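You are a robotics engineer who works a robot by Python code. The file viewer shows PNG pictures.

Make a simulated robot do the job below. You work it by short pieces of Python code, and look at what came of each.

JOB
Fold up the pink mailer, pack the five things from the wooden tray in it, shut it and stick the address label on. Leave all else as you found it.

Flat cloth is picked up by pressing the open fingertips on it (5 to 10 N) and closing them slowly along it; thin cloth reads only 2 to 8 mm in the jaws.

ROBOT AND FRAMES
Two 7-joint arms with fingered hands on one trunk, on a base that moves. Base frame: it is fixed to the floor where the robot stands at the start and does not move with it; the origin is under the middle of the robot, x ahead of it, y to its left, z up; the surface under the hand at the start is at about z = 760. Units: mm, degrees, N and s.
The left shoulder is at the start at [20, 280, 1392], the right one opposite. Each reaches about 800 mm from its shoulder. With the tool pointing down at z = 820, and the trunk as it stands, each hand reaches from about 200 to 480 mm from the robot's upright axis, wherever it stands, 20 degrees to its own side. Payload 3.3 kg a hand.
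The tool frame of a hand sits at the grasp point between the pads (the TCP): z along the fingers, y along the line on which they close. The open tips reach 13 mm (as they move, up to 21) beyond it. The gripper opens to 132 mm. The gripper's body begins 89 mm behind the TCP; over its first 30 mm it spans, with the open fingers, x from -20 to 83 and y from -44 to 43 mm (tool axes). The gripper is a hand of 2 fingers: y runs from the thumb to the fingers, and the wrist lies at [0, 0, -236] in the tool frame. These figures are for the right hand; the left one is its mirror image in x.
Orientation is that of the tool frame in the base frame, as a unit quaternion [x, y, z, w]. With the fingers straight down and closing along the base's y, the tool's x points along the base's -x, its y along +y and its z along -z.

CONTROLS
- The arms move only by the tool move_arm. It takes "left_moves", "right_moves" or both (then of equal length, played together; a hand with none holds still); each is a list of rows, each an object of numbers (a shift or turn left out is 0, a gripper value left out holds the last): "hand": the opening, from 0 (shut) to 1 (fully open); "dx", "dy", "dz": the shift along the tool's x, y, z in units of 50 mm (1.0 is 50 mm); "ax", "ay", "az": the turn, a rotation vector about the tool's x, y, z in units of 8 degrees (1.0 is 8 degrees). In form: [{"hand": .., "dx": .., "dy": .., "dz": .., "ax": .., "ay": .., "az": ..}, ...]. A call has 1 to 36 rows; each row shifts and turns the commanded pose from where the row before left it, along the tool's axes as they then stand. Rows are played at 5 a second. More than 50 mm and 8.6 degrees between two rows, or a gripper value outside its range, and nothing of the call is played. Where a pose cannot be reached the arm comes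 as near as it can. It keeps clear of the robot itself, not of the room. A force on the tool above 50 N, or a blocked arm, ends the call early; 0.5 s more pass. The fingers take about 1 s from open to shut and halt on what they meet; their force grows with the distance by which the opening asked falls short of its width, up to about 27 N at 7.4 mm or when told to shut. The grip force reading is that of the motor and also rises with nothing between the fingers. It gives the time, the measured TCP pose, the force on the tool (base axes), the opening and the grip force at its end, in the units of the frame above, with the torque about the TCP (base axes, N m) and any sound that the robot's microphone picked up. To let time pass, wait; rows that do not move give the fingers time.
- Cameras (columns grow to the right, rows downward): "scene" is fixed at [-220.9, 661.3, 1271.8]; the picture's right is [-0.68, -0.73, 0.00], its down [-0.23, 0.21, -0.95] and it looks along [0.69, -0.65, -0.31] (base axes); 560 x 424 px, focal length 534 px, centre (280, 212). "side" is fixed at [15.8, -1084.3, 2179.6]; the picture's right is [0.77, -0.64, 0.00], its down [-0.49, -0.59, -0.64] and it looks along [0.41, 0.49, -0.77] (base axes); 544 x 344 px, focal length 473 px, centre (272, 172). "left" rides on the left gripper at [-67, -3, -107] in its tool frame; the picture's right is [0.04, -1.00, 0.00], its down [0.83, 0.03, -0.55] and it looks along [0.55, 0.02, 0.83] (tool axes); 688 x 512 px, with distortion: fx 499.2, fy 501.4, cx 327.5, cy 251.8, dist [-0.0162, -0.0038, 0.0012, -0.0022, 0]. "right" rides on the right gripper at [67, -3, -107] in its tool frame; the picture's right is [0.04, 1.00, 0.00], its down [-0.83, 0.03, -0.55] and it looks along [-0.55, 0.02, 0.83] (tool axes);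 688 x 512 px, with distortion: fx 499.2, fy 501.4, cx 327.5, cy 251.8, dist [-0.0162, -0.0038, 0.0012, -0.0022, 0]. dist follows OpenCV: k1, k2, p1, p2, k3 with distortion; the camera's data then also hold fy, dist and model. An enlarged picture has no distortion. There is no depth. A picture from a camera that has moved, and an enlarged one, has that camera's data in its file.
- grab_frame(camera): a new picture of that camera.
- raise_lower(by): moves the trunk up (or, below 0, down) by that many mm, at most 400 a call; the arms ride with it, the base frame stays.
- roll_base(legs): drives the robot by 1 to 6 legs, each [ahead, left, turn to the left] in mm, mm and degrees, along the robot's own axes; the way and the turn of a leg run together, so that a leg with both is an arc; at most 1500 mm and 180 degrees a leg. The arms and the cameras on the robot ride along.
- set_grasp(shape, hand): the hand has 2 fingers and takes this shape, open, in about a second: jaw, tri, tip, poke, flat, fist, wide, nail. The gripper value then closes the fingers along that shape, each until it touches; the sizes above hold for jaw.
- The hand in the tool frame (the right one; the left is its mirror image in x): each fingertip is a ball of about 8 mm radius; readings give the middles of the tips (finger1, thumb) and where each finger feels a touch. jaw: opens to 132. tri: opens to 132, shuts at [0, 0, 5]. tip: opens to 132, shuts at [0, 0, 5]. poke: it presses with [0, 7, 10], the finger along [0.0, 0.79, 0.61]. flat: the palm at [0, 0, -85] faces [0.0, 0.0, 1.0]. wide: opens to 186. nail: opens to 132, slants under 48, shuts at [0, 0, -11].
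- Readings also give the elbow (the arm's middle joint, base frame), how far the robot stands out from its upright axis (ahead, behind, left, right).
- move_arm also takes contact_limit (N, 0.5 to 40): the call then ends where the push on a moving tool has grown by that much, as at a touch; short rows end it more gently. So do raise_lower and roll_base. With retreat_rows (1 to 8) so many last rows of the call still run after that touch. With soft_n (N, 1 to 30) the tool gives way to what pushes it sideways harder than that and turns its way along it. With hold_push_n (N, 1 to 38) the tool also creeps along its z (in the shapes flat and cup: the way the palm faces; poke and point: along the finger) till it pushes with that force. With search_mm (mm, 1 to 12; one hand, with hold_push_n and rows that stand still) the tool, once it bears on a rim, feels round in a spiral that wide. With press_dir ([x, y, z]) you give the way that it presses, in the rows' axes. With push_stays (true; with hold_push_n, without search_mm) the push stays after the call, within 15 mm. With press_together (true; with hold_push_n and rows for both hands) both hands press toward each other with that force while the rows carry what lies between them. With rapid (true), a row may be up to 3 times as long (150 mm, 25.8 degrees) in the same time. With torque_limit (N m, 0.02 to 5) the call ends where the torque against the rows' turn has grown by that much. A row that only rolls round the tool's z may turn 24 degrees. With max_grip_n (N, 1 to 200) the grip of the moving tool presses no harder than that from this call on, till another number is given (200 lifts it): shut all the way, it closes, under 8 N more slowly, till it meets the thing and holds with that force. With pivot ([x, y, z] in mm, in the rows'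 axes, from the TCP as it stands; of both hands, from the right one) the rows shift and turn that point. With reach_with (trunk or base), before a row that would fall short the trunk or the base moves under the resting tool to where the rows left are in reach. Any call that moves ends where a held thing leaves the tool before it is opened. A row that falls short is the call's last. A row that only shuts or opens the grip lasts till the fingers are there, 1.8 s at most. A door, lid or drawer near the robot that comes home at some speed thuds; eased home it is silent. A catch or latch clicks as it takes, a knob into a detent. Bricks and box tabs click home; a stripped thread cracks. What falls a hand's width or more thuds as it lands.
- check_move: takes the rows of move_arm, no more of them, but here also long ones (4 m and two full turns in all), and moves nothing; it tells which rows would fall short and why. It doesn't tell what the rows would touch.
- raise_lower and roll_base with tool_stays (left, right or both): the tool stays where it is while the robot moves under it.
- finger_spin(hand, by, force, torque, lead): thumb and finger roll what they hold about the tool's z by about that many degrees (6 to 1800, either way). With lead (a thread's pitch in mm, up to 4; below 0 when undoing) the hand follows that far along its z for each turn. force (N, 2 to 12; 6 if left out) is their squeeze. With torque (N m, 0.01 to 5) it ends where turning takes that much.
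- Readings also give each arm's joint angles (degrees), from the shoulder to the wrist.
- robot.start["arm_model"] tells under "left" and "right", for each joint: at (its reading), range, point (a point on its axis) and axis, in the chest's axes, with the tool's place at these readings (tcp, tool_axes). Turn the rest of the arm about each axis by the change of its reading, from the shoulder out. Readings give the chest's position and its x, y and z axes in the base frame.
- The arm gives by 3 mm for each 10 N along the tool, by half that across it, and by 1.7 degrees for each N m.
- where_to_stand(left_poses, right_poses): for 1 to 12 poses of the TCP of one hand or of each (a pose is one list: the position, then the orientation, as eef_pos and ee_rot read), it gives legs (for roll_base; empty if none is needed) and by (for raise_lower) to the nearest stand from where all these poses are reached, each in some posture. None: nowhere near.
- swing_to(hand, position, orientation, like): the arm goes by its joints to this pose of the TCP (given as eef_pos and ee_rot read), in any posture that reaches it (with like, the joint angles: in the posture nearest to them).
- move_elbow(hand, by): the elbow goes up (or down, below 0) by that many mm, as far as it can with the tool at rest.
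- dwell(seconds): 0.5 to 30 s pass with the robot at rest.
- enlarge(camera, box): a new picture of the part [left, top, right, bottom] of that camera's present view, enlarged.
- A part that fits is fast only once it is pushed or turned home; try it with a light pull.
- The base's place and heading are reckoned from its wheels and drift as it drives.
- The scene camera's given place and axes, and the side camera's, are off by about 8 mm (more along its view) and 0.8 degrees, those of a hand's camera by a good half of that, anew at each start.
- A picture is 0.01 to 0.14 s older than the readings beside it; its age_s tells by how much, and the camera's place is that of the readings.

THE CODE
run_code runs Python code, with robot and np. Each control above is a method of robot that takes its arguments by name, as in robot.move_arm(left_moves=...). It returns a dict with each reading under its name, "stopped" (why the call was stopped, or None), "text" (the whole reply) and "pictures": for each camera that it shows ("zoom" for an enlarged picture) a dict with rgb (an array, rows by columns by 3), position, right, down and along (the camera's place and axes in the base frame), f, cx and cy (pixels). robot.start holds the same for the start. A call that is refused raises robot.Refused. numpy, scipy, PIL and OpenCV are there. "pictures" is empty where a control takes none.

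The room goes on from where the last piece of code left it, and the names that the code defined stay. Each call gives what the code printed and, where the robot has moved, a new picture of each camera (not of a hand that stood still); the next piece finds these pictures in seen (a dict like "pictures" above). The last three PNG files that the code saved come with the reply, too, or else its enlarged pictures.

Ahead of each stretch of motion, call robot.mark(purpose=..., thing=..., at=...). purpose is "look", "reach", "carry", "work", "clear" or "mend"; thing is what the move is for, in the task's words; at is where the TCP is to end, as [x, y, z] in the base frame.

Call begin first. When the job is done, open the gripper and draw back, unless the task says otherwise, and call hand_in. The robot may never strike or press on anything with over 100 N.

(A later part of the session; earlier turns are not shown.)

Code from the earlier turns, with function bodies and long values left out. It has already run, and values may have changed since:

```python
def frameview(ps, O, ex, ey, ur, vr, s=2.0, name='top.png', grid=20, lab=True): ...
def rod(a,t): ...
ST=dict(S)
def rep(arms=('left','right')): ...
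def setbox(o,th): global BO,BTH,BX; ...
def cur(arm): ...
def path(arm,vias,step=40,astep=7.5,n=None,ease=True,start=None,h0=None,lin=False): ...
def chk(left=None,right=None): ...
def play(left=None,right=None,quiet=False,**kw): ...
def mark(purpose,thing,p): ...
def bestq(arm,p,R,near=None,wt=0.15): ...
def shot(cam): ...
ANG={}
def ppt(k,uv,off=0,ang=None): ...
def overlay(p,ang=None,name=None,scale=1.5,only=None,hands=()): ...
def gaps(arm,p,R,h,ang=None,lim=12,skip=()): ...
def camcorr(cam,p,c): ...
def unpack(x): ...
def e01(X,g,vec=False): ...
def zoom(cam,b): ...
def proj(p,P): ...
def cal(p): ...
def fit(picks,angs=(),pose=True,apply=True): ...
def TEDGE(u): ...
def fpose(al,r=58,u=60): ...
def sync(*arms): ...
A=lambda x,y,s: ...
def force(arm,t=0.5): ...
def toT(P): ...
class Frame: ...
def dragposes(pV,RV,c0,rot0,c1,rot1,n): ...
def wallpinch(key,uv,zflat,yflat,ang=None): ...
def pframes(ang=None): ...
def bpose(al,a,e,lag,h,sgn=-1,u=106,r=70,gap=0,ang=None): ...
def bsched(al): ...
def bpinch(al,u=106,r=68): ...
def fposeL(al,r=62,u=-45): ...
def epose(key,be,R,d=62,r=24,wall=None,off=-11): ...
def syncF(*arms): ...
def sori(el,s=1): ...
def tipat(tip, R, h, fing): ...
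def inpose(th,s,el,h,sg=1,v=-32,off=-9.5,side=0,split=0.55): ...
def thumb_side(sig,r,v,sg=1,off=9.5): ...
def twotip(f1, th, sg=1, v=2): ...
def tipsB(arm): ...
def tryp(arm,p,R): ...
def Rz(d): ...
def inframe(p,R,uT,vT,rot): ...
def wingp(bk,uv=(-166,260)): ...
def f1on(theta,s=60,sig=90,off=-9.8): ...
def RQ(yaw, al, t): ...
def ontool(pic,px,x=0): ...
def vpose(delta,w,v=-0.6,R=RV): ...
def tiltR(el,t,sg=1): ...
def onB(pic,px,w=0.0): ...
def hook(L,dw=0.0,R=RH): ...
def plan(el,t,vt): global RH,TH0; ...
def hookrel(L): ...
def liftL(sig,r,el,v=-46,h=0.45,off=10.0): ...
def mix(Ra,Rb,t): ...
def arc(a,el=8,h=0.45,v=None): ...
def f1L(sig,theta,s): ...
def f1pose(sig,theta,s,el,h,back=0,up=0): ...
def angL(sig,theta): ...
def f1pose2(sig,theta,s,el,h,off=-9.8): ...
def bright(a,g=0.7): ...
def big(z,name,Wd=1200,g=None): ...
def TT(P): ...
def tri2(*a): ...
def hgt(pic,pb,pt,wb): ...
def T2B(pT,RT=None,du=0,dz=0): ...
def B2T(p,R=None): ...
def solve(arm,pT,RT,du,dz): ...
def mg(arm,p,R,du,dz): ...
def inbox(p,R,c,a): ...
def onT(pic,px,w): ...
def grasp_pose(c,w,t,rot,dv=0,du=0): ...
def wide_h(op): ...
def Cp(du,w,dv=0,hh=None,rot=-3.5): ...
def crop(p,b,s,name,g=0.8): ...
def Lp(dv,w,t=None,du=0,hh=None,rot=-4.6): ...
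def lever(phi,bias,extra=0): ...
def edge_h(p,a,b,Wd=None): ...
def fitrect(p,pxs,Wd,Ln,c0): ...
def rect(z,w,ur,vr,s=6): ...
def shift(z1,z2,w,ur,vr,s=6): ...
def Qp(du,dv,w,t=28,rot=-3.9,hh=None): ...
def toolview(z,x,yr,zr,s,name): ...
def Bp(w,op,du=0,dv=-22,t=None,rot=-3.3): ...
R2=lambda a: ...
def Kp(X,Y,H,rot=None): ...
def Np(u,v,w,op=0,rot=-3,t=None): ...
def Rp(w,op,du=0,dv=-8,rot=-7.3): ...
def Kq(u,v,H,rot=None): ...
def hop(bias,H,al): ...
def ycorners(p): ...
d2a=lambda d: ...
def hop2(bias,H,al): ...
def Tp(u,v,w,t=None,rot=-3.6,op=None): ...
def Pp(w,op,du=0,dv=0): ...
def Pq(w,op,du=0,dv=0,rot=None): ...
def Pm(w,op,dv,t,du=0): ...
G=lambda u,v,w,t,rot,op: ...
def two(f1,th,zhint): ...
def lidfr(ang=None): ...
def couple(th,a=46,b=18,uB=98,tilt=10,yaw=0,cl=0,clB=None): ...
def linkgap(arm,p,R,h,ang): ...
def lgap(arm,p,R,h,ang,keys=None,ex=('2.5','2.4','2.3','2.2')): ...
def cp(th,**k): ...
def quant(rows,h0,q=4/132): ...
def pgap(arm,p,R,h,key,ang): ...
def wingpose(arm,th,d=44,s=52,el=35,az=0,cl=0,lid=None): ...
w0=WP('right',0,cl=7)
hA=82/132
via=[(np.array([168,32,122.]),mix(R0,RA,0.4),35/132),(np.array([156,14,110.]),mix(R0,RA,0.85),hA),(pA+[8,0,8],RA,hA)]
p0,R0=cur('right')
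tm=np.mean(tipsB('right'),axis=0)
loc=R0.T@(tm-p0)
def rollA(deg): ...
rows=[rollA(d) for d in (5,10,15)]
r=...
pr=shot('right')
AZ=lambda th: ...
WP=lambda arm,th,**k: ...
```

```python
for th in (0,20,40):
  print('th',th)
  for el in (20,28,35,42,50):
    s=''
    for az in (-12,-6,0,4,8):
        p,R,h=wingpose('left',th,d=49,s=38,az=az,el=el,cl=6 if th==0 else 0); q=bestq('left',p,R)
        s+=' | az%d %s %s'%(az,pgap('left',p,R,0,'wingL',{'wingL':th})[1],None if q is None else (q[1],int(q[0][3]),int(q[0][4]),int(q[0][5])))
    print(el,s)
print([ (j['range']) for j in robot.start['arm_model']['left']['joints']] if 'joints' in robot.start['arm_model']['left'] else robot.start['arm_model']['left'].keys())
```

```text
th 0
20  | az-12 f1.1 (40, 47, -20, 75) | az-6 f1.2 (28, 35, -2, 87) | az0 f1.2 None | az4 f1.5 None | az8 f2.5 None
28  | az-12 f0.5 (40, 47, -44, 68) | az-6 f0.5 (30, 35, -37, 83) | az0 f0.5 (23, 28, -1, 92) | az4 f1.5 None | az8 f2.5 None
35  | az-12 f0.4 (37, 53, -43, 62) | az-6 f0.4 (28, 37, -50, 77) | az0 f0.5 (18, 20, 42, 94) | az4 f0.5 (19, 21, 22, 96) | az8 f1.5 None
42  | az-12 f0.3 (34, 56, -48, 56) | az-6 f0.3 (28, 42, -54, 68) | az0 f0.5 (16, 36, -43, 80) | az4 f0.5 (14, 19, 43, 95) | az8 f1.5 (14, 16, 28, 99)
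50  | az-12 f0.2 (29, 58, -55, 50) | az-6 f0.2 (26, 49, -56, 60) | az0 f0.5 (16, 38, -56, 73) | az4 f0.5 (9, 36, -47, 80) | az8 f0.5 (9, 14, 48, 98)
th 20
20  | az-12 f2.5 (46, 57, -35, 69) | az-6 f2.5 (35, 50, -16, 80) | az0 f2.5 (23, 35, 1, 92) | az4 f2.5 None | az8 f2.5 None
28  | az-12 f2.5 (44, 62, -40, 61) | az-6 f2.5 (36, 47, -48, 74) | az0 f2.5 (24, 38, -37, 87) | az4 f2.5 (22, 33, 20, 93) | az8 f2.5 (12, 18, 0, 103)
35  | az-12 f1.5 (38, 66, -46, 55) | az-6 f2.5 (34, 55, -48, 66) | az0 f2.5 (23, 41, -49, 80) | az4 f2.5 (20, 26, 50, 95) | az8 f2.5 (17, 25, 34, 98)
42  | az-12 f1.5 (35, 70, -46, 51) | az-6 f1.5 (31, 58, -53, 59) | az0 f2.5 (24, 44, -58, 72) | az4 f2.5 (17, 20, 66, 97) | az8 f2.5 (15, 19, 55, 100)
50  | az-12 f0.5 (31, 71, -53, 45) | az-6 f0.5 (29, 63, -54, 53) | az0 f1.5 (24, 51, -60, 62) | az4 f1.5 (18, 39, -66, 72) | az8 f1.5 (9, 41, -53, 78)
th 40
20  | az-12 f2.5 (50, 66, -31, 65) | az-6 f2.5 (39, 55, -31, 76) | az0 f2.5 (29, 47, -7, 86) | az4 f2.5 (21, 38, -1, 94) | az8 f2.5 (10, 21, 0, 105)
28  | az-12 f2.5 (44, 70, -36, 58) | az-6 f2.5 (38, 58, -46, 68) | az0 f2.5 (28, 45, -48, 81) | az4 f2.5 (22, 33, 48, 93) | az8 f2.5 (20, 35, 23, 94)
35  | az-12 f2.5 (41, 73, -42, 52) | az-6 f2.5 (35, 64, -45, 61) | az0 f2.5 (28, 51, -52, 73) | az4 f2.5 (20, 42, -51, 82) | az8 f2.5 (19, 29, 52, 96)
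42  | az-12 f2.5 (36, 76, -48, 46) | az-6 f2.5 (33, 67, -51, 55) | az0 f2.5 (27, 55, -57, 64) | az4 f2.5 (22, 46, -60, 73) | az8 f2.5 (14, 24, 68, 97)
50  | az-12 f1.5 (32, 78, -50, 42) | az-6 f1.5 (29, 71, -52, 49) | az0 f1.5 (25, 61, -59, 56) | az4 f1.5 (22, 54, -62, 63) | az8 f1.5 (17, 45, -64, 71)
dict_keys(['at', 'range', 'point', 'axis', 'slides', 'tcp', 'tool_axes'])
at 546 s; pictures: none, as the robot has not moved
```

```python
AZL=lambda th: np.interp(th,[0,30,70,145,170],[-7,-7,-10,-28,-38]); ELL=lambda th: np.interp(th,[0,20,90],[24,25,35])
WL=lambda th,**k: wingpose('left',th,d=49,s=38,az=AZL(th),el=ELL(th),**k)
for th in (0,8,15,45,70,95,145,165):
    p,R,h=WL(th); q=bestq('left',p,R); print(th,p.round(0),pgap('left',p,R,0,'wingL',{'wingL':th})[1],gaps('left',p,R,h,{'wingL':th},lim=22),q[1])
sync('left'); p0,R0=cur('left'); w0=WL(0,cl=6)
via=[(p0+[-2,0,25],R0,0.0),(np.array([-60,-22,114.]),mix(R0,w0[1],0.15),0.0),(np.array([-150,0,128.]),mix(R0,w0[1],0.45),0.0),(np.array([-212,50,122.]),mix(R0,w0[1],0.8),0.0),(np.array([-212,96,118.]),Rz(8)@w0[1],0.0),(w0[0],w0[1],0.0)]
rowsL=path('left',via,step=32)
for r_ in rowsL: print(r_[0].round(0),gaps('left',*r_,lim=22))
chk(left=rowsL+[WL(t) for t in range(0,166,11)])
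```

```text
0 [-171.   95.  118.] f1.1 {'wingL': (-0.1, 'f1.1')} 34
8 [-172.   85.  118.] f1.2 {'wingL': (-0.1, 'f1.2')} 36
15 [-172.   79.  118.] f2.5 {'wingL': (-0.1, 'f2.5')} 38
45 [-165.   55.  118.] f2.5 {'wingL': (-0.1, 'f2.5')} 40
70 [-151.   40.  118.] f2.5 {'wingL': (-0.1, 'f2.5')} 43
95 [-131.   31.  118.] f2.5 {'wingL': (-0.1, 'f2.5'), 'sideL': (21.1, 't2.5'), 'stripL': (21.1, 't2.5')} 44
145 [-89.  41. 118.] f2.5 {'wingL': (-0.1, 'f2.5'), 'sideL': (17.6, 't1.2'), 'stripL': (17.5, 't1.3'), 'inL': (17.5, 't1.3')} 37
165 [-77.  55. 118.] f2.5 {'lid': (13.1, 'f2.5'), 'wingL': (-0.1, 'f2.5'), 'sideL': (17.7, 't0.5'), 'stripL': (17.4, 't0.5'), 'inL': (17.5, 't0.5')} 32
[-24. -29.  64.] {}
[-34. -27.  91.] {}
[-56. -23. 112.] {}
[-81. -18. 120.] {}
[-112.  -11.  125.] {}
[-141.   -3.  128.] {}
[-165.    7.  128.] {}
[-189.   20.  126.] {}
[-207.   36.  124.] {}
[-212.   54.  122.] {}
[-212.   78.  119.] {'wingL': (13.9, 'f2.1')}
[-212.   96.  118.] {'wingL': (20.2, 'f2.1')}
[-190.  101.  118.] {'wingL': (9.8, 'f1.5')}
[-171.  101.  118.] {'wingL': (7.1, 'f0.5')}
left_moves 30 every row is in reach
left fingertips at the last pose, as now bent (base frame): [[555.0, -204.0, 874.0], [551.0, -200.0, 867.0]]
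at 546 s; pictures: scene, side
```

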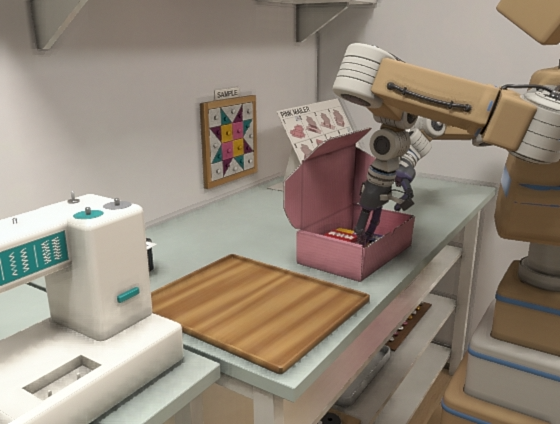

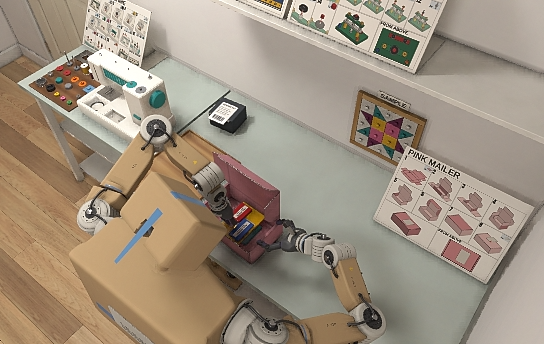

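```python
ps=shot('scene'); pd=shot('side')
za=zoom('scene',[40,180,180,290]); zb=zoom('side',[100,50,200,150])
big(za,'a.png',1120); big(zb,'b.png',1088)
print(tri2((ps,(117,206)),(pd,(141,89.5))), tri2((ps,(88,214)),(pd,(129,85))))
```

```text
(array([ 523.24640839,  300.89062365, 1013.77463244]), [12.9, 12.9]) (array([ 502.15519383,  354.74254161, 1015.82480152]), [15.6, 15.6])
at 546 s; pictures: a.png, b.png
```

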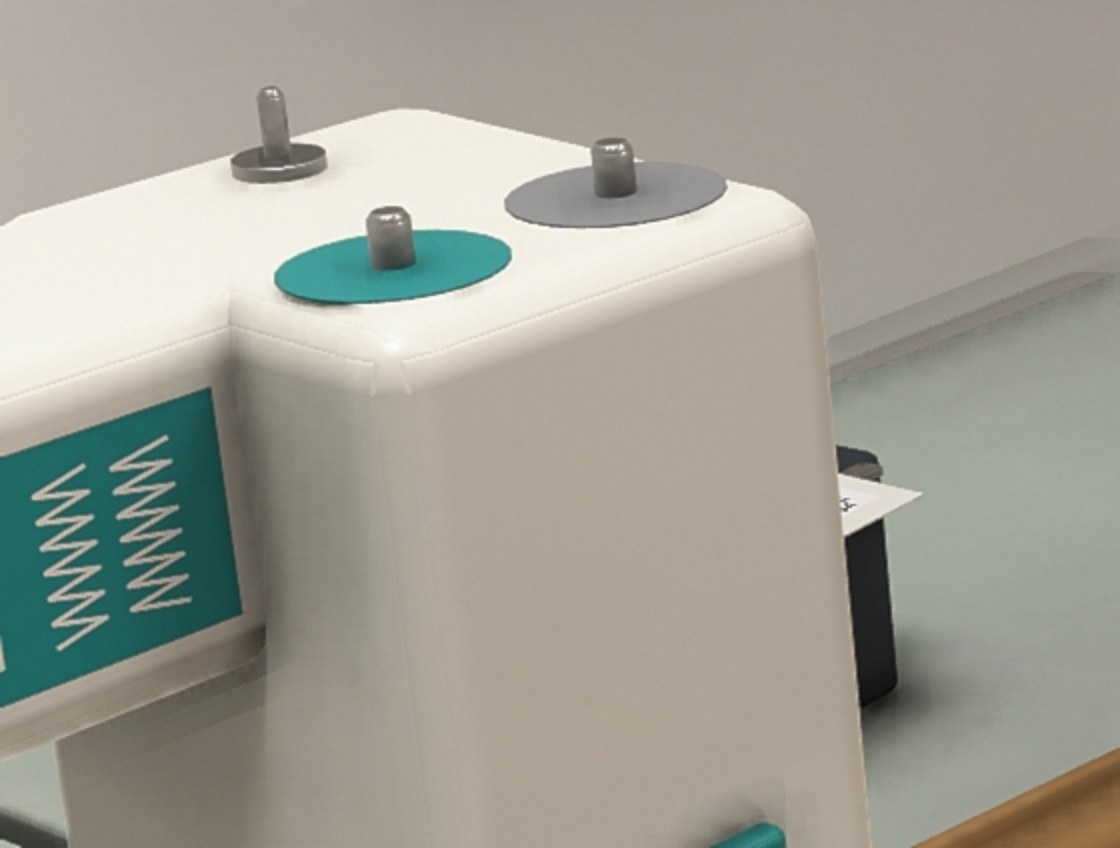

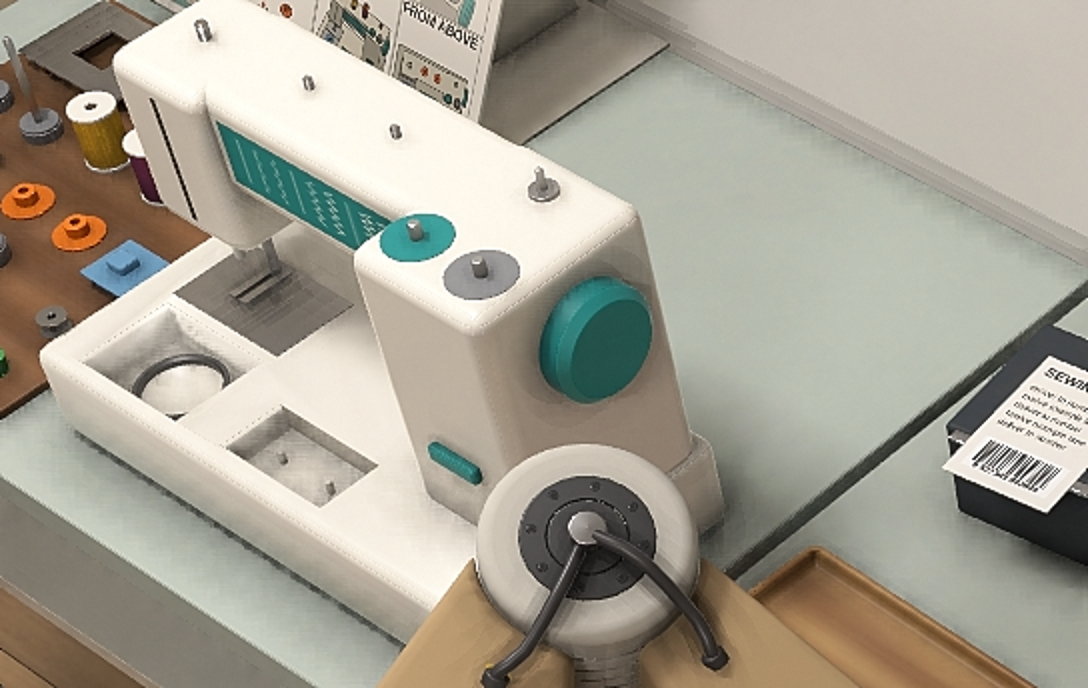

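```python
sa=1120/za['rgb'].shape[1]; sb=1088/zb['rgb'].shape[1]
o=tri2((cal(za),(613/sa,145/sa)),(cal(zb),(478/sb,259/sb))); print(TT(o[0]),o[1])
for w_ in (170,185,200): print(w_,onT(zb,(605/sb,345/sb),w_))
print([np.round(B2T(r_[0]-236*r_[1][:,2])) for r_ in rowsL[6:]])
```

```text
[-706.8  273.3  263.3] [0.0, 0.0]
170 [-691.8  329.9  170. ]
185 [-677.   319.7  185. ]
200 [-662.3  309.4  200. ]
[array([-425.,  128.,  322.]), array([-470.,  146.,  304.]), array([-507.,  165.,  283.]), array([-529.,  183.,  260.]), array([-539.,  196.,  238.]), array([-547.,  202.,  215.]), array([-529.,  226.,  214.]), array([-511.,  235.,  214.])]
at 546 s; pictures: none, as the robot has not moved
```

```python
mark('clear','pink mailer',rowsL[2][0])
r=play(left=rowsL[:3]); rep(['left','right'])
mark('reach','pink mailer, left wing',w0[0])
r=play(left=rowsL[3:]); print(r['stopped']); rep(['left','right']); print(tipsB('left'),tipsB('right'))
pl=shot('left'); overlay(cal(pl),name='a.png',scale=1.5)
zD=zoom('side',[205,130,315,270]); overlay(cal(zD),name='c.png',scale=1.8)
```

```text
left joints allow a turn about the tool's z of: [260.0, -90.0]
left t 546.8 box [-56.8 -24.6 106. ] cmd-meas [0.7 1.8 6.2] ang 0.6 F [-0.7 -0.3  0.4] w 0.0 g 27.1 q [ 116   33 -109  122  -66    3   86]
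right t 546.8 box [133.7  11.2  90.9] cmd-meas [ 0.2 -1.1 -0.9] ang 0.4 F [ 5.8  0.3 20.9] w 75.7 g 0.7 q [ 62  36 -67 100 -46   9 146]
left joints allow a turn about the tool's z of: [280.0, -150.0]
None
left t 550.1 box [-171.7  102.1  108.3] cmd-meas [ 0.4 -0.8  9.4] ang 0.4 F [ 0.5  0.6 -0.6] w 0.0 g 27.0 q [  87   40 -112   38  -31   81   40]
right t 550.1 box [133.7  11.3  91. ] cmd-meas [ 0.2 -1.2 -1. ] ang 0.3 F [ 7.2  0.1 21.4] w 76.3 g 0.6 q [ 61  36 -67 100 -46   8 146]
[array([-167.2,  103. ,  111.5]), array([-170. ,  101.8,  103.9])] [array([129.6,  57. ,  88.6]), array([129.6, -36.1,  88.3])]
at 550 s; pictures: scene, right, left, side, a.png, c.png
```

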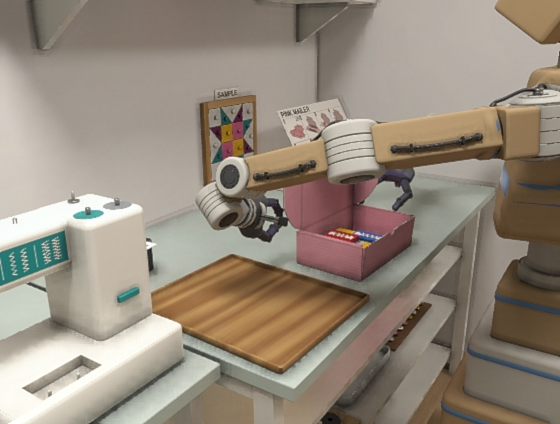

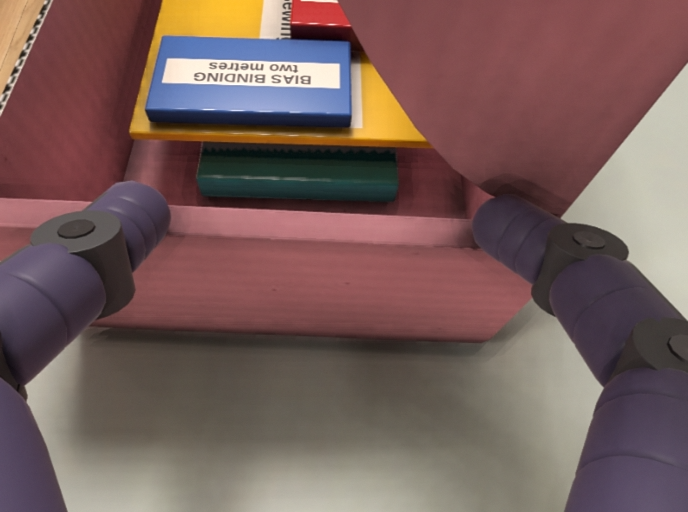

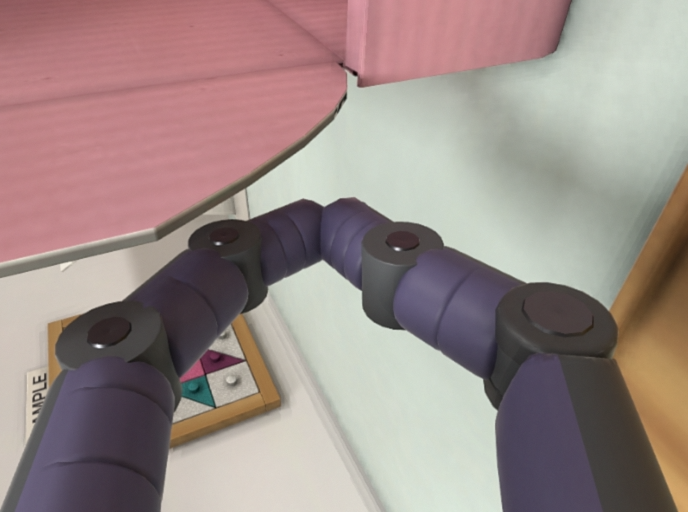

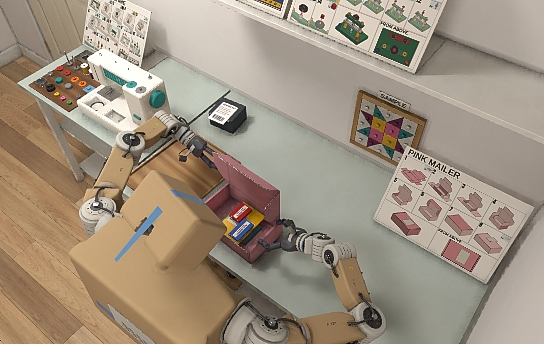

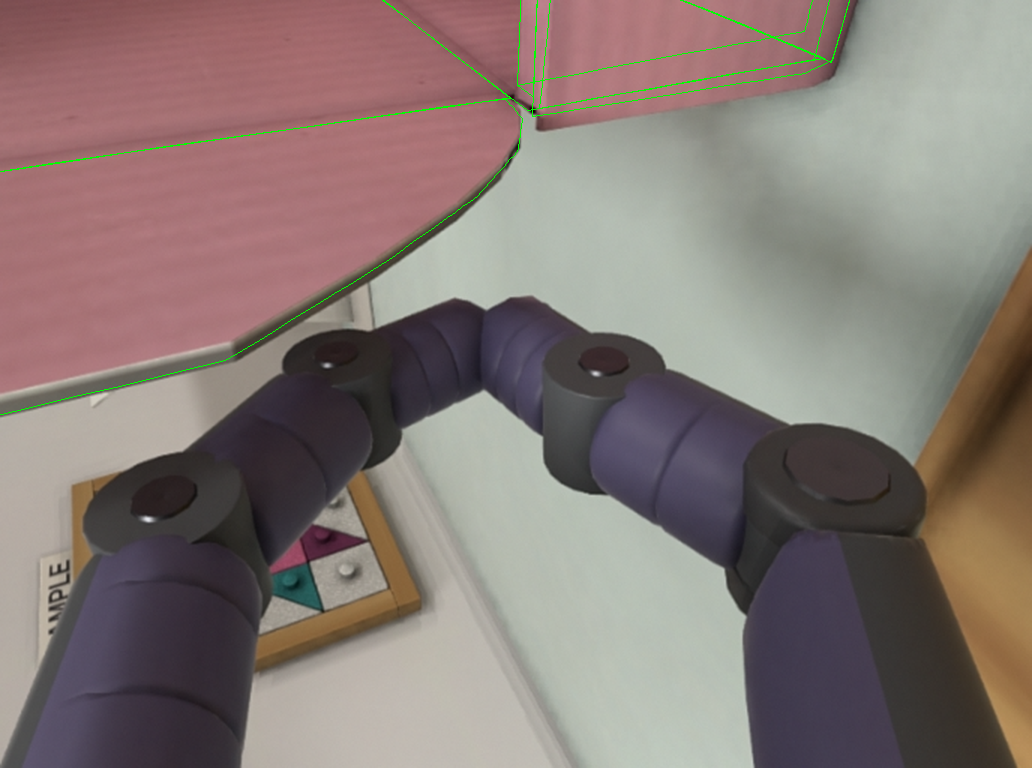

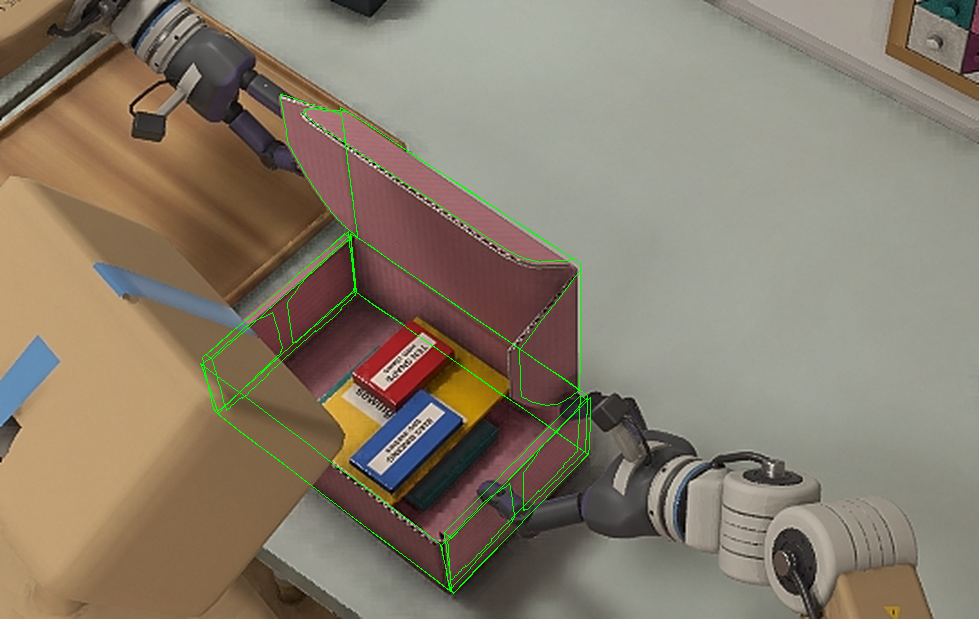

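```python
sync('left')
mark('work','pink mailer, left wing',WL(162)[0])
r=play(left=[WL(0,cl=3),WL(0,cl=0)]+[WL(t) for t in (7,15,24,34,45,57,68)]); print(r['stopped']); rep(['left','right']); print(tipsB('left'),tipsB('right'))
zD=zoom('side',[205,130,315,270]); overlay(cal(zD),{'wingL':62,'lid':8,'wingR':95},name='c.png',scale=1.8)
pl=shot('left'); overlay(cal(pl),{'wingL':62,'lid':8},name='a.png',scale=1.5)
```

```text
left joints allow a turn about the tool's z of: [240.0, -150.0]
None
left t 552.3 box [-152.6   40.7  117.7] cmd-meas [ 0.2  0.5 -0. ] ang 0.2 F [-1.6  2.6 -0.9] w 0.0 g 27.4 q [  90   61 -100   81  -42   50   43]
right t 552.3 box [132.2  11.4  89.8] cmd-meas [ 1.7 -1.2  0.2] ang 0.4 F [ 5.7  1.2 22. ] w 76.4 g 0.4 q [ 62  36 -67  99 -46   9 145]
[array([-147.7,   41.8,  120.2]), array([-151.5,   40.4,  113.2])] [array([127.8,  57.1,  87.4]), array([128.4, -36. ,  87.1])]
at 552 s; pictures: scene, left, side, c.png, a.png
```

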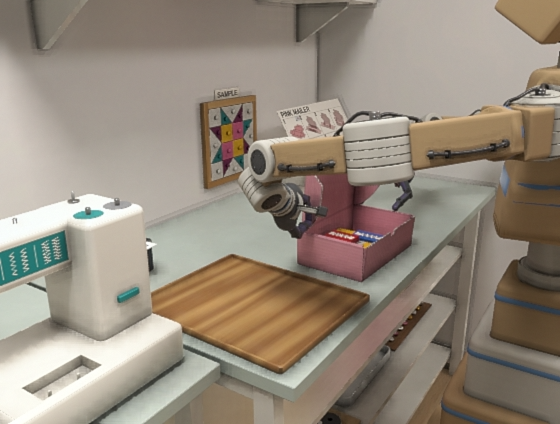

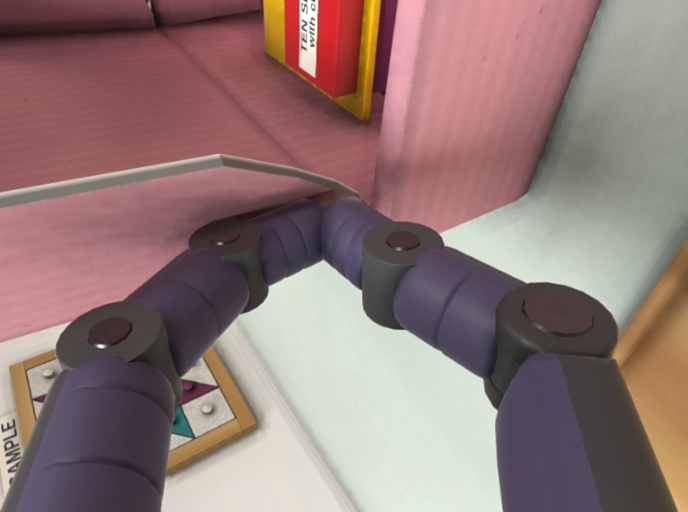

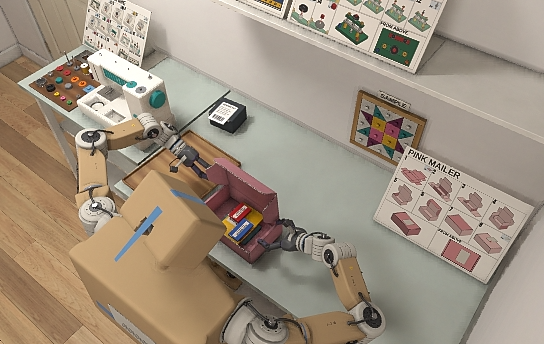

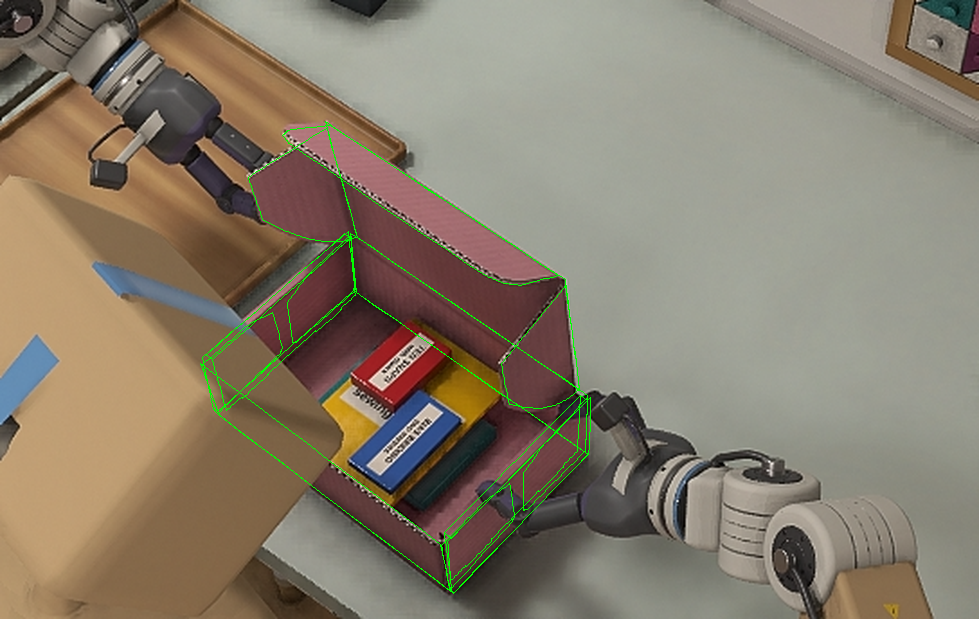

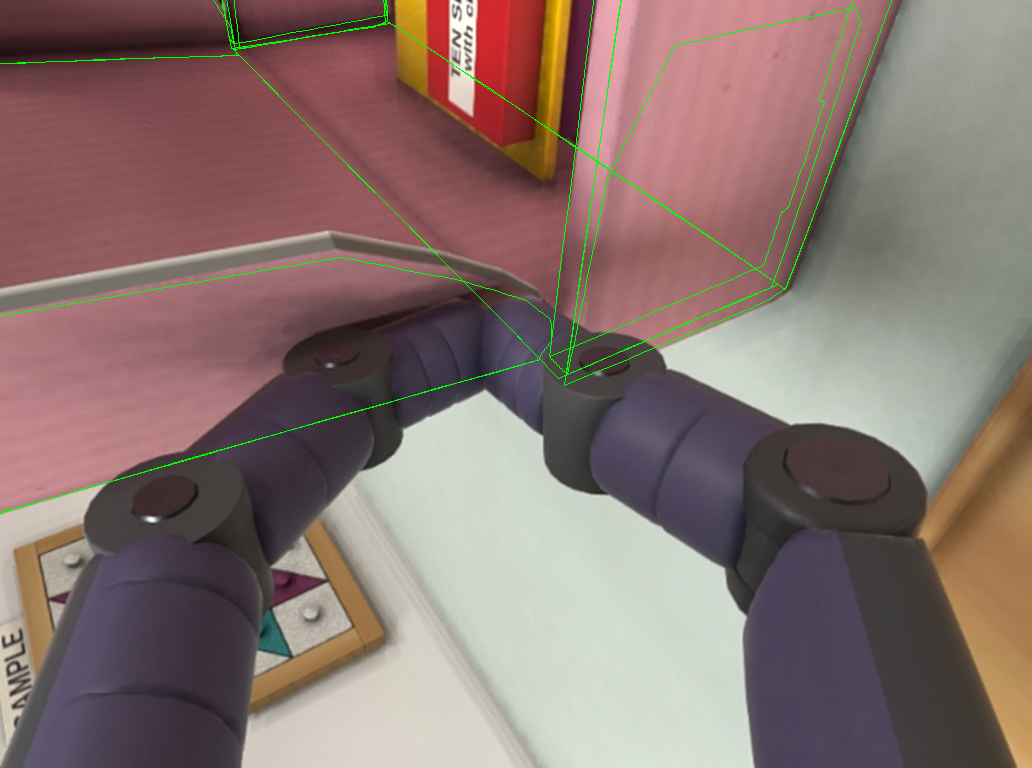

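```python
ANG['lid']=4.5; ANG['wingR']=95
r=play(left=[WL(t) for t in (79,90,101,112,123,134,144,153,160)],contact_limit=12); print(r['stopped']); rep(['left','right']); print(tipsB('left'),tipsB('right'))
zD=zoom('side',[205,130,315,270]); overlay(cal(zD),{'wingL':160},name='c.png',scale=1.8)
pl=shot('left'); overlay(cal(pl),{'wingL':160},name='a.png',scale=1.5)
pr=shot('right')
```

```text
left joints allow a turn about the tool's z of: [250.0, -100.0]
None
left t 556.1 box [-79.6  47.7 118.4] cmd-meas [-0.2  1.3 -1.8] ang 0.4 F [-0.5 -1.6 -0.2] w 0.0 g 26.7 q [ 81  67 -90 114 -28   5  75]
right t 556.1 box [132.2  11.4  89.8] cmd-meas [ 1.7 -1.2  0.2] ang 0.3 F [ 6.2  1.9 22.3] w 76.5 g 0.1 q [ 62  35 -67  99 -46   9 145]
[array([-75.5,  50.7, 120.7]), array([-78.7,  47.7, 113.8])] [array([127.9,  57.1,  87.5]), array([128.4, -36. ,  87. ])]
at 556 s; pictures: scene, left, side, c.png, a.png
```

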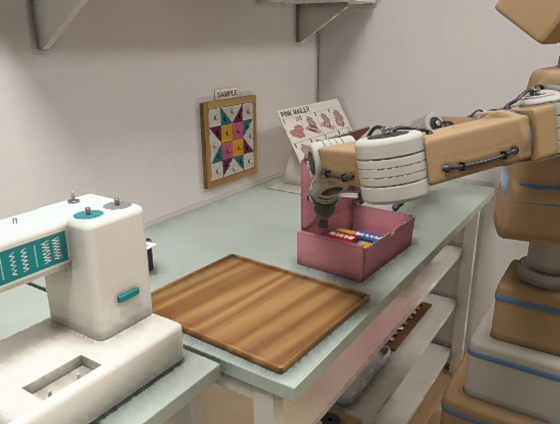

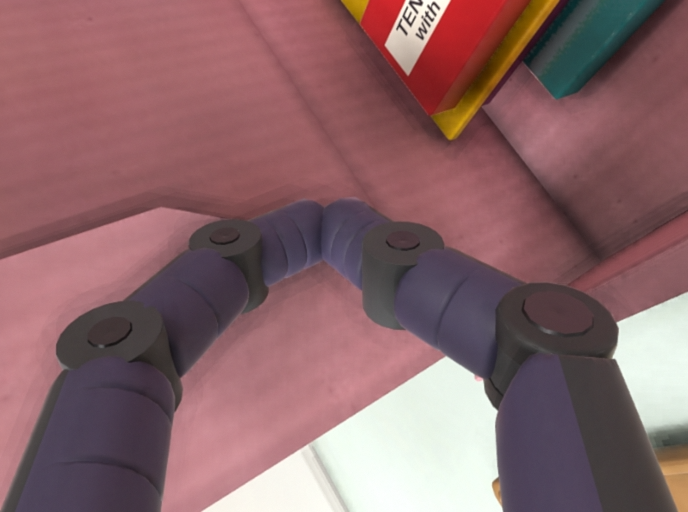

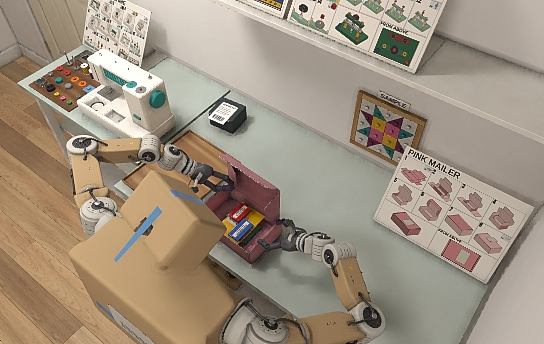

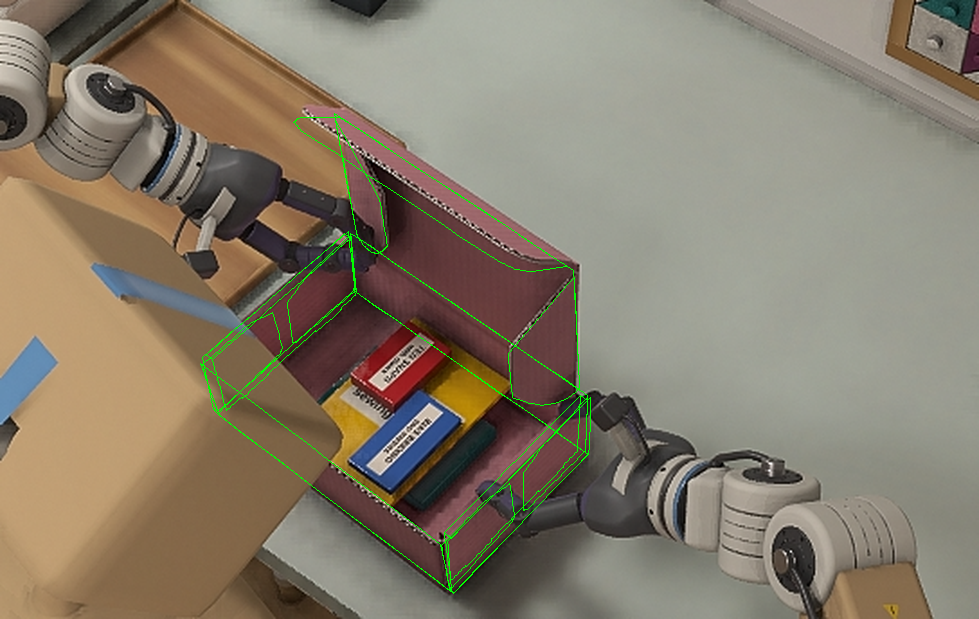

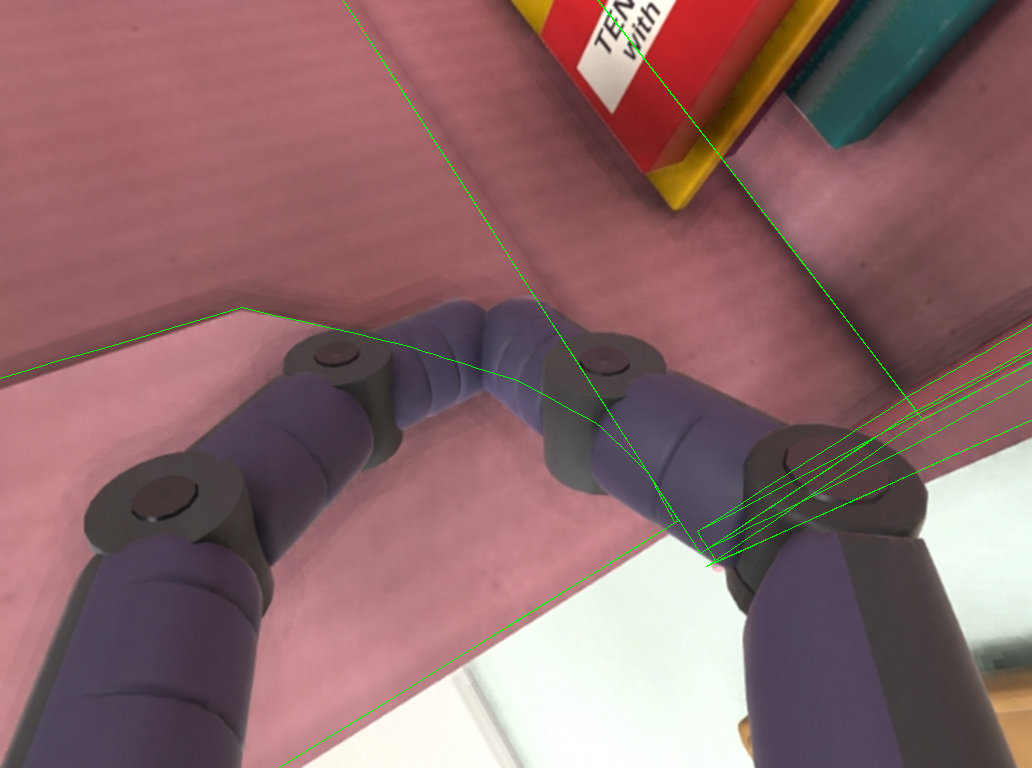

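```python
mark('work','pink mailer, left wing',WL(165)[0])
r=play(left=[WL(165)]*2)
bk=[WL(154,cl=1),WL(140,cl=2),WL(124,cl=3),WL(108,cl=4),WL(94,cl=8),WL(82,cl=14)]
bk=[(a+[0,0,z_],b,c) for (a,b,c),z_ in zip(bk,(0,0,0,2,6,14))]
mark('clear','pink mailer, left wing',bk[-1][0])
r=play(left=bk); rep(['left','right'])
zD=zoom('side',[205,130,315,270]); zS=zoom('scene',[265,105,425,285]); pl=shot('left')
an={'lid':3,'wingL':86,'tuck':44}
overlay(cal(pl),an,name='a.png',scale=1.5); overlay(cal(zD),an,name='c.png',scale=1.8); overlay(cal(zS),an,name='b.png',scale=1.8)
```

```text
left joints allow a turn about the tool's z of: [250.0, -90.0]
left joints allow a turn about the tool's z of: [240.0, -140.0]
left t 558.5 box [-157.4   34.1  129.2] cmd-meas [1.4 1.  0.4] ang 0.3 F [1.  0.3 0.2] w 0.0 g 27.8 q [ 89  65 -93  86 -46  44  46]
right t 558.5 box [132.   11.4  89.8] cmd-meas [ 1.9 -1.3  0.2] ang 0.3 F [ 4.5  0.6 22. ] w 76.5 g 0.8 q [ 61  36 -67  99 -46   9 145]
at 558 s; pictures: scene, left, side, a.png, c.png, b.png
```

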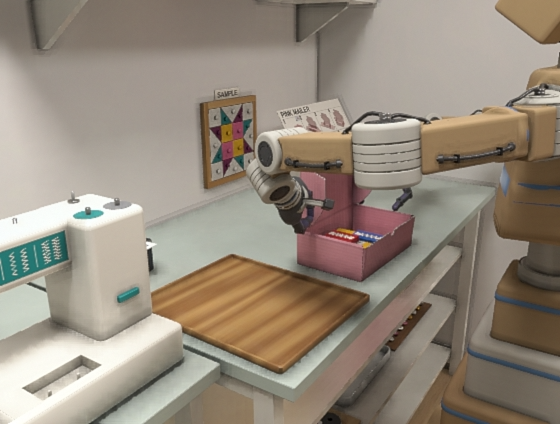

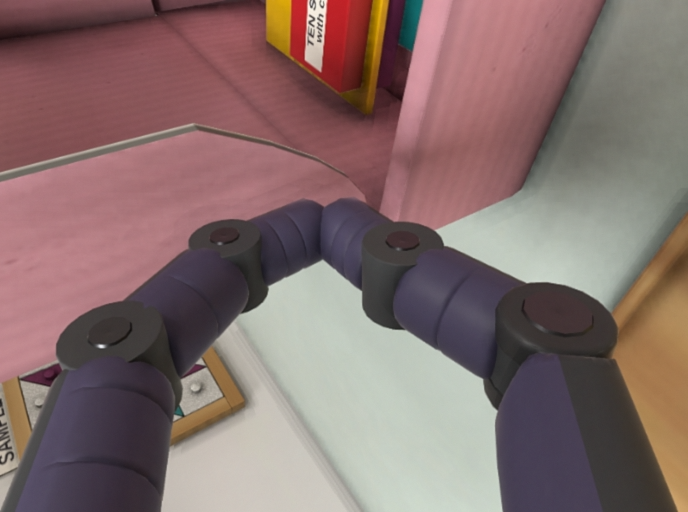

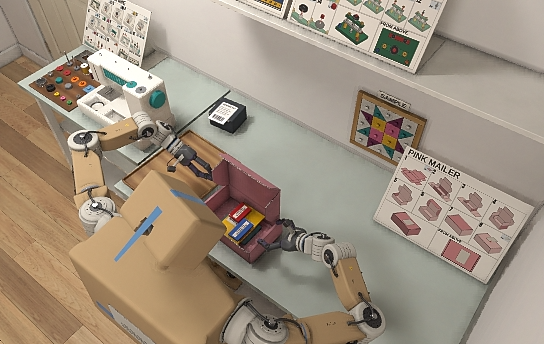

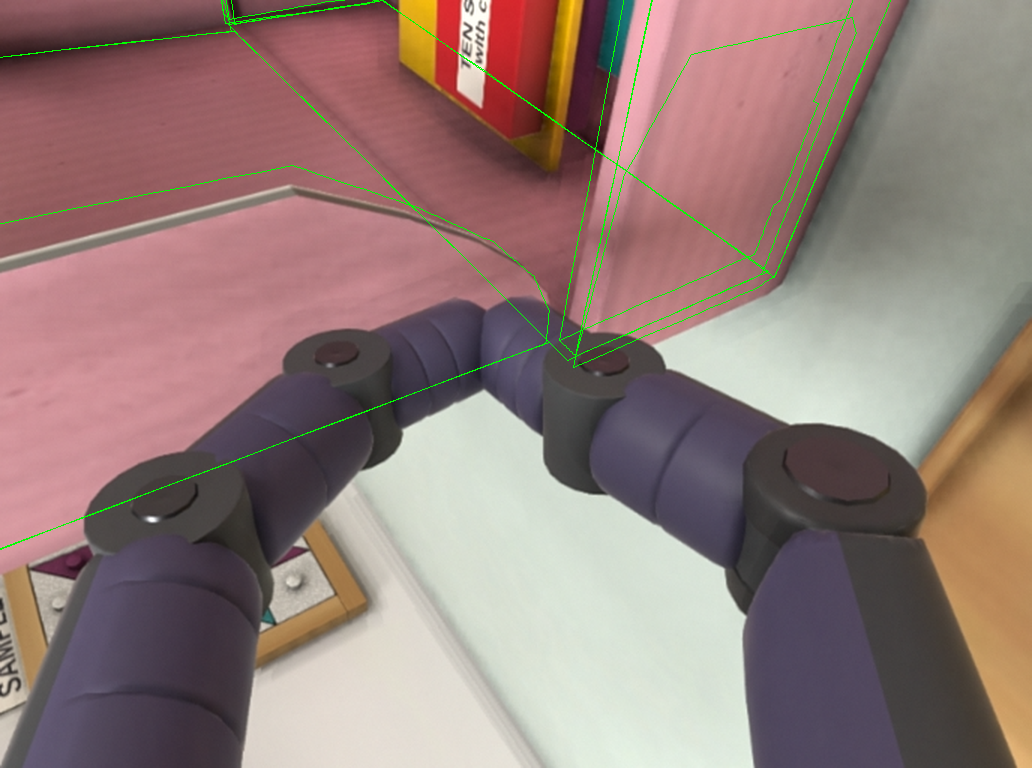

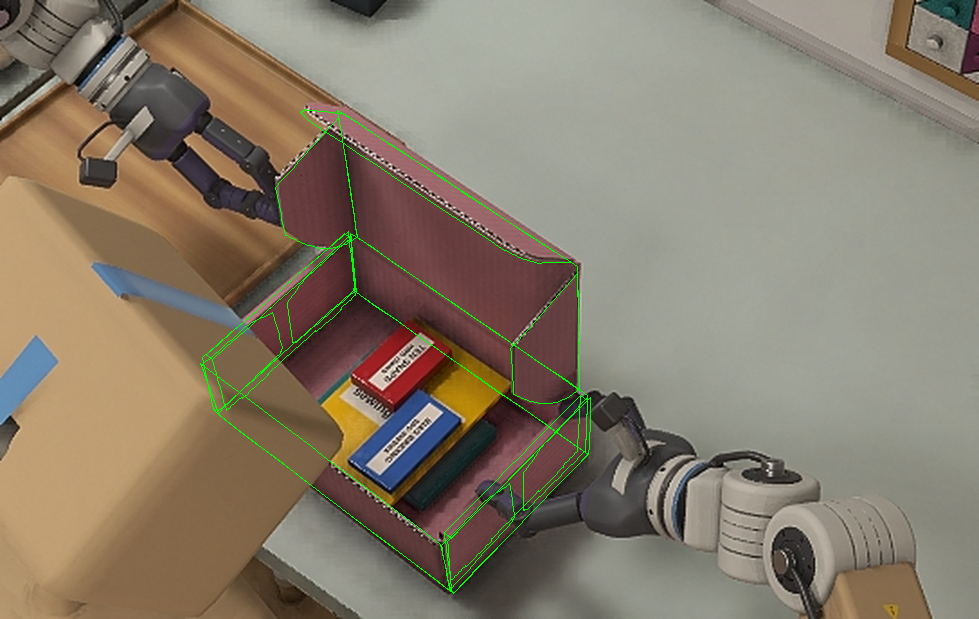

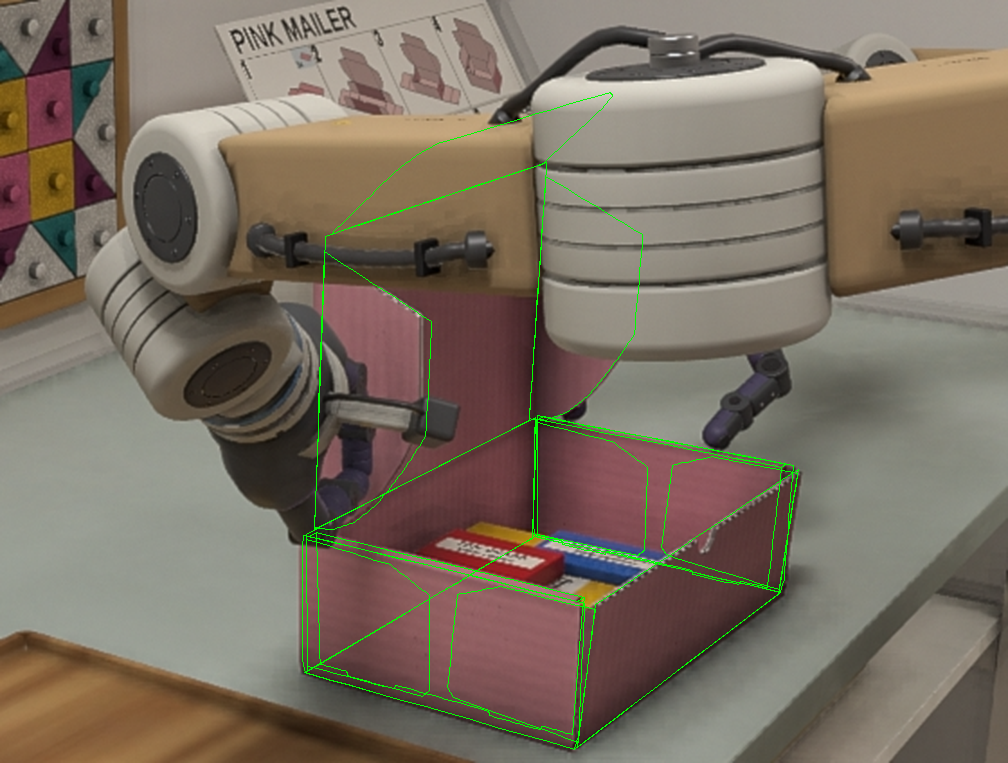

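```python
picks=[(zD,(578/1.8,263/1.8),'lid',(117.8,320.2)),(zD,(277/1.8,180/1.8),'wingL',(-186,288.8)),(pl,(294/1.5,191/1.5),'wingL',(-186,229)),(zS,(421/1.8,315/1.8),'wingL',(-186,288.8)),(zD,(511/1.8,346/1.8),'wingR',(186,288.8)),(zD,(517/1.8,253/1.8),'tuck',(94,391)),(zD,(314/1.8,115/1.8),'tuck',(-94,391)),(zD,(345/1.8,110/1.8),'lid',(-117.8,320.2))]
x=fit(picks,angs=('lid','wingL','wingR','tuck'),pose=False,apply=True)
hS=48/132; AB=48+16.3
def span(ph,th,a=45,cl1=0,cl2=0,u2=-86,tilt=0,b=None):
    H,C,s,n=lidfr({'lid':ph}); t=np.radians(th); d=s*np.cos(t)-n*np.sin(t); no=s*np.sin(t)+n*np.cos(t)
    F2=C+a*d+(8.9+cl2)*no; L=AB*np.cos(np.radians(tilt))
    dn=(8.9+cl1)-(F2-C)@n; ds=np.sqrt(L*L-dn*dn); F1=F2+dn*n-ds*s
    p,R,_=two(F2+[u2,0,0],F1+[u2-AB*np.sin(np.radians(tilt)),0,0],[1,0,0]); return p,R,hS
for ph,th,c1 in [(1.5,42,6),(2,60,5),(3,80,4),(4,100,2),(20,104,0),(40,106,0),(60,108,0),(64,108,0),(68,106,0)]:
    p,R,h=span(ph,th,cl1=c1); q=bestq('left',p,R); an={'lid':ph,'tuck':th,'wingL':88 if ph>15 else ANG['wingL']}
    print(ph,th,p.round(0),gaps('left',p,R,h,an,lim=14),ppt('tuck',(0,391),0,an).round(0)[1:],q and (q[0],q[1]))
```

```text
shift [ 0.  0. -0.] {'lid': 1.2, 'wingL': 82.5, 'wingR': 94.8, 'tuck': 45.4} res [2.1 0.5 0.8 1.3 3.  7.3 1.7 3.6]
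1.5 42 [-90.  78. 251.] {'lid': (5.8, 't2.5'), 'tuck': (-0.6, 'f1.5'), 'wingL': (12.6, 't1.4')} [ 34. 290.] (array([ 81.,  49., -91.,  62.,  -0.,  80.,  40.]), 35)
2 60 [-90.  70. 247.] {'lid': (4.9, 't2.5'), 'tuck': (-0.3, 'f2.5'), 'wingL': (13.5, 't1.4')} [ 19. 272.] (array([ 81.,  50., -92.,  65.,   2.,  79.,  28.]), 36)
3 80 [-90.  63. 238.] {'lid': (3.9, 't2.5'), 'tuck': (-0.3, 'f2.5'), 'wingL': (14.0, 't1.4')} [  8. 248.] (array([ 80.,  51., -95.,  66.,   9.,  78.,  20.]), 37)
4 100 [-90.  58. 223.] {'lid': (1.9, 't2.5'), 'tuck': (-0.2, 'f2.5'), 'wingL': (12.2, 't1.4')} [  6. 222.] (array([ 77.,  51., -87.,  66., -11.,  78.,   0.]), 37)
20 104 [-90.  20. 205.] {'lid': (-0.1, 't2.5'), 'tuck': (-0.1, 'f2.5'), 'wingL': (9.9, 't1.4')} [-28. 191.] (array([ 68.,  56., -72.,  75., -36.,  72., -32.]), 43)
40 106 [-90. -19. 175.] {'lid': (-0.1, 't2.5'), 'tuck': (-0.1, 'f2.5'), 'wingL': (9.9, 't1.4')} [-58. 145.] (array([ 57.,  60., -66.,  83., -36.,  69., -56.]), 46)
60 108 [-90. -45. 133.] {'lid': (-0.1, 't2.5'), 'tuck': (-0.1, 'f2.5'), 'wingL': (9.9, 't1.4')} [-70.  92.] (array([ 51.,  61., -69.,  84., -33.,  69., -80.]), 46)
64 108 [-90. -48. 124.] {'front': (9.9, 'f1.1'), 'lid': (-0.1, 't2.5'), 'tuck': (-0.1, 'f2.5'), 'feL': (12.6, 'f1.1'), 'wingL': (9.9, 't1.4'), 'sideL': (10.8, 'f1.1'), 'stripL': (12.9, 'f1.1'), 'inL': (13.0, 'f1.2')} [-71.  81.] (array([ 50.,  61., -67.,  83., -36.,  69., -88.]), 46)
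68 106 [-90. -53. 115.] {'front': (0.3, 'f1.2'), 'lid': (-0.1, 't2.5'), 'tuck': (-0.1, 'f2.5'), 'feL': (3.0, 'f1.2'), 'wingL': (9.9, 't1.4'), 'sideL': (3.5, 'f1.1'), 'stripL': (5.9, 'f1.3'), 'inL': (5.9, 'f1.3')} [-73.  70.] (array([ 49.,  61., -69.,  83., -34.,  69., -92.]), 46)
at 558 s; pictures: none, as the robot has not moved
```

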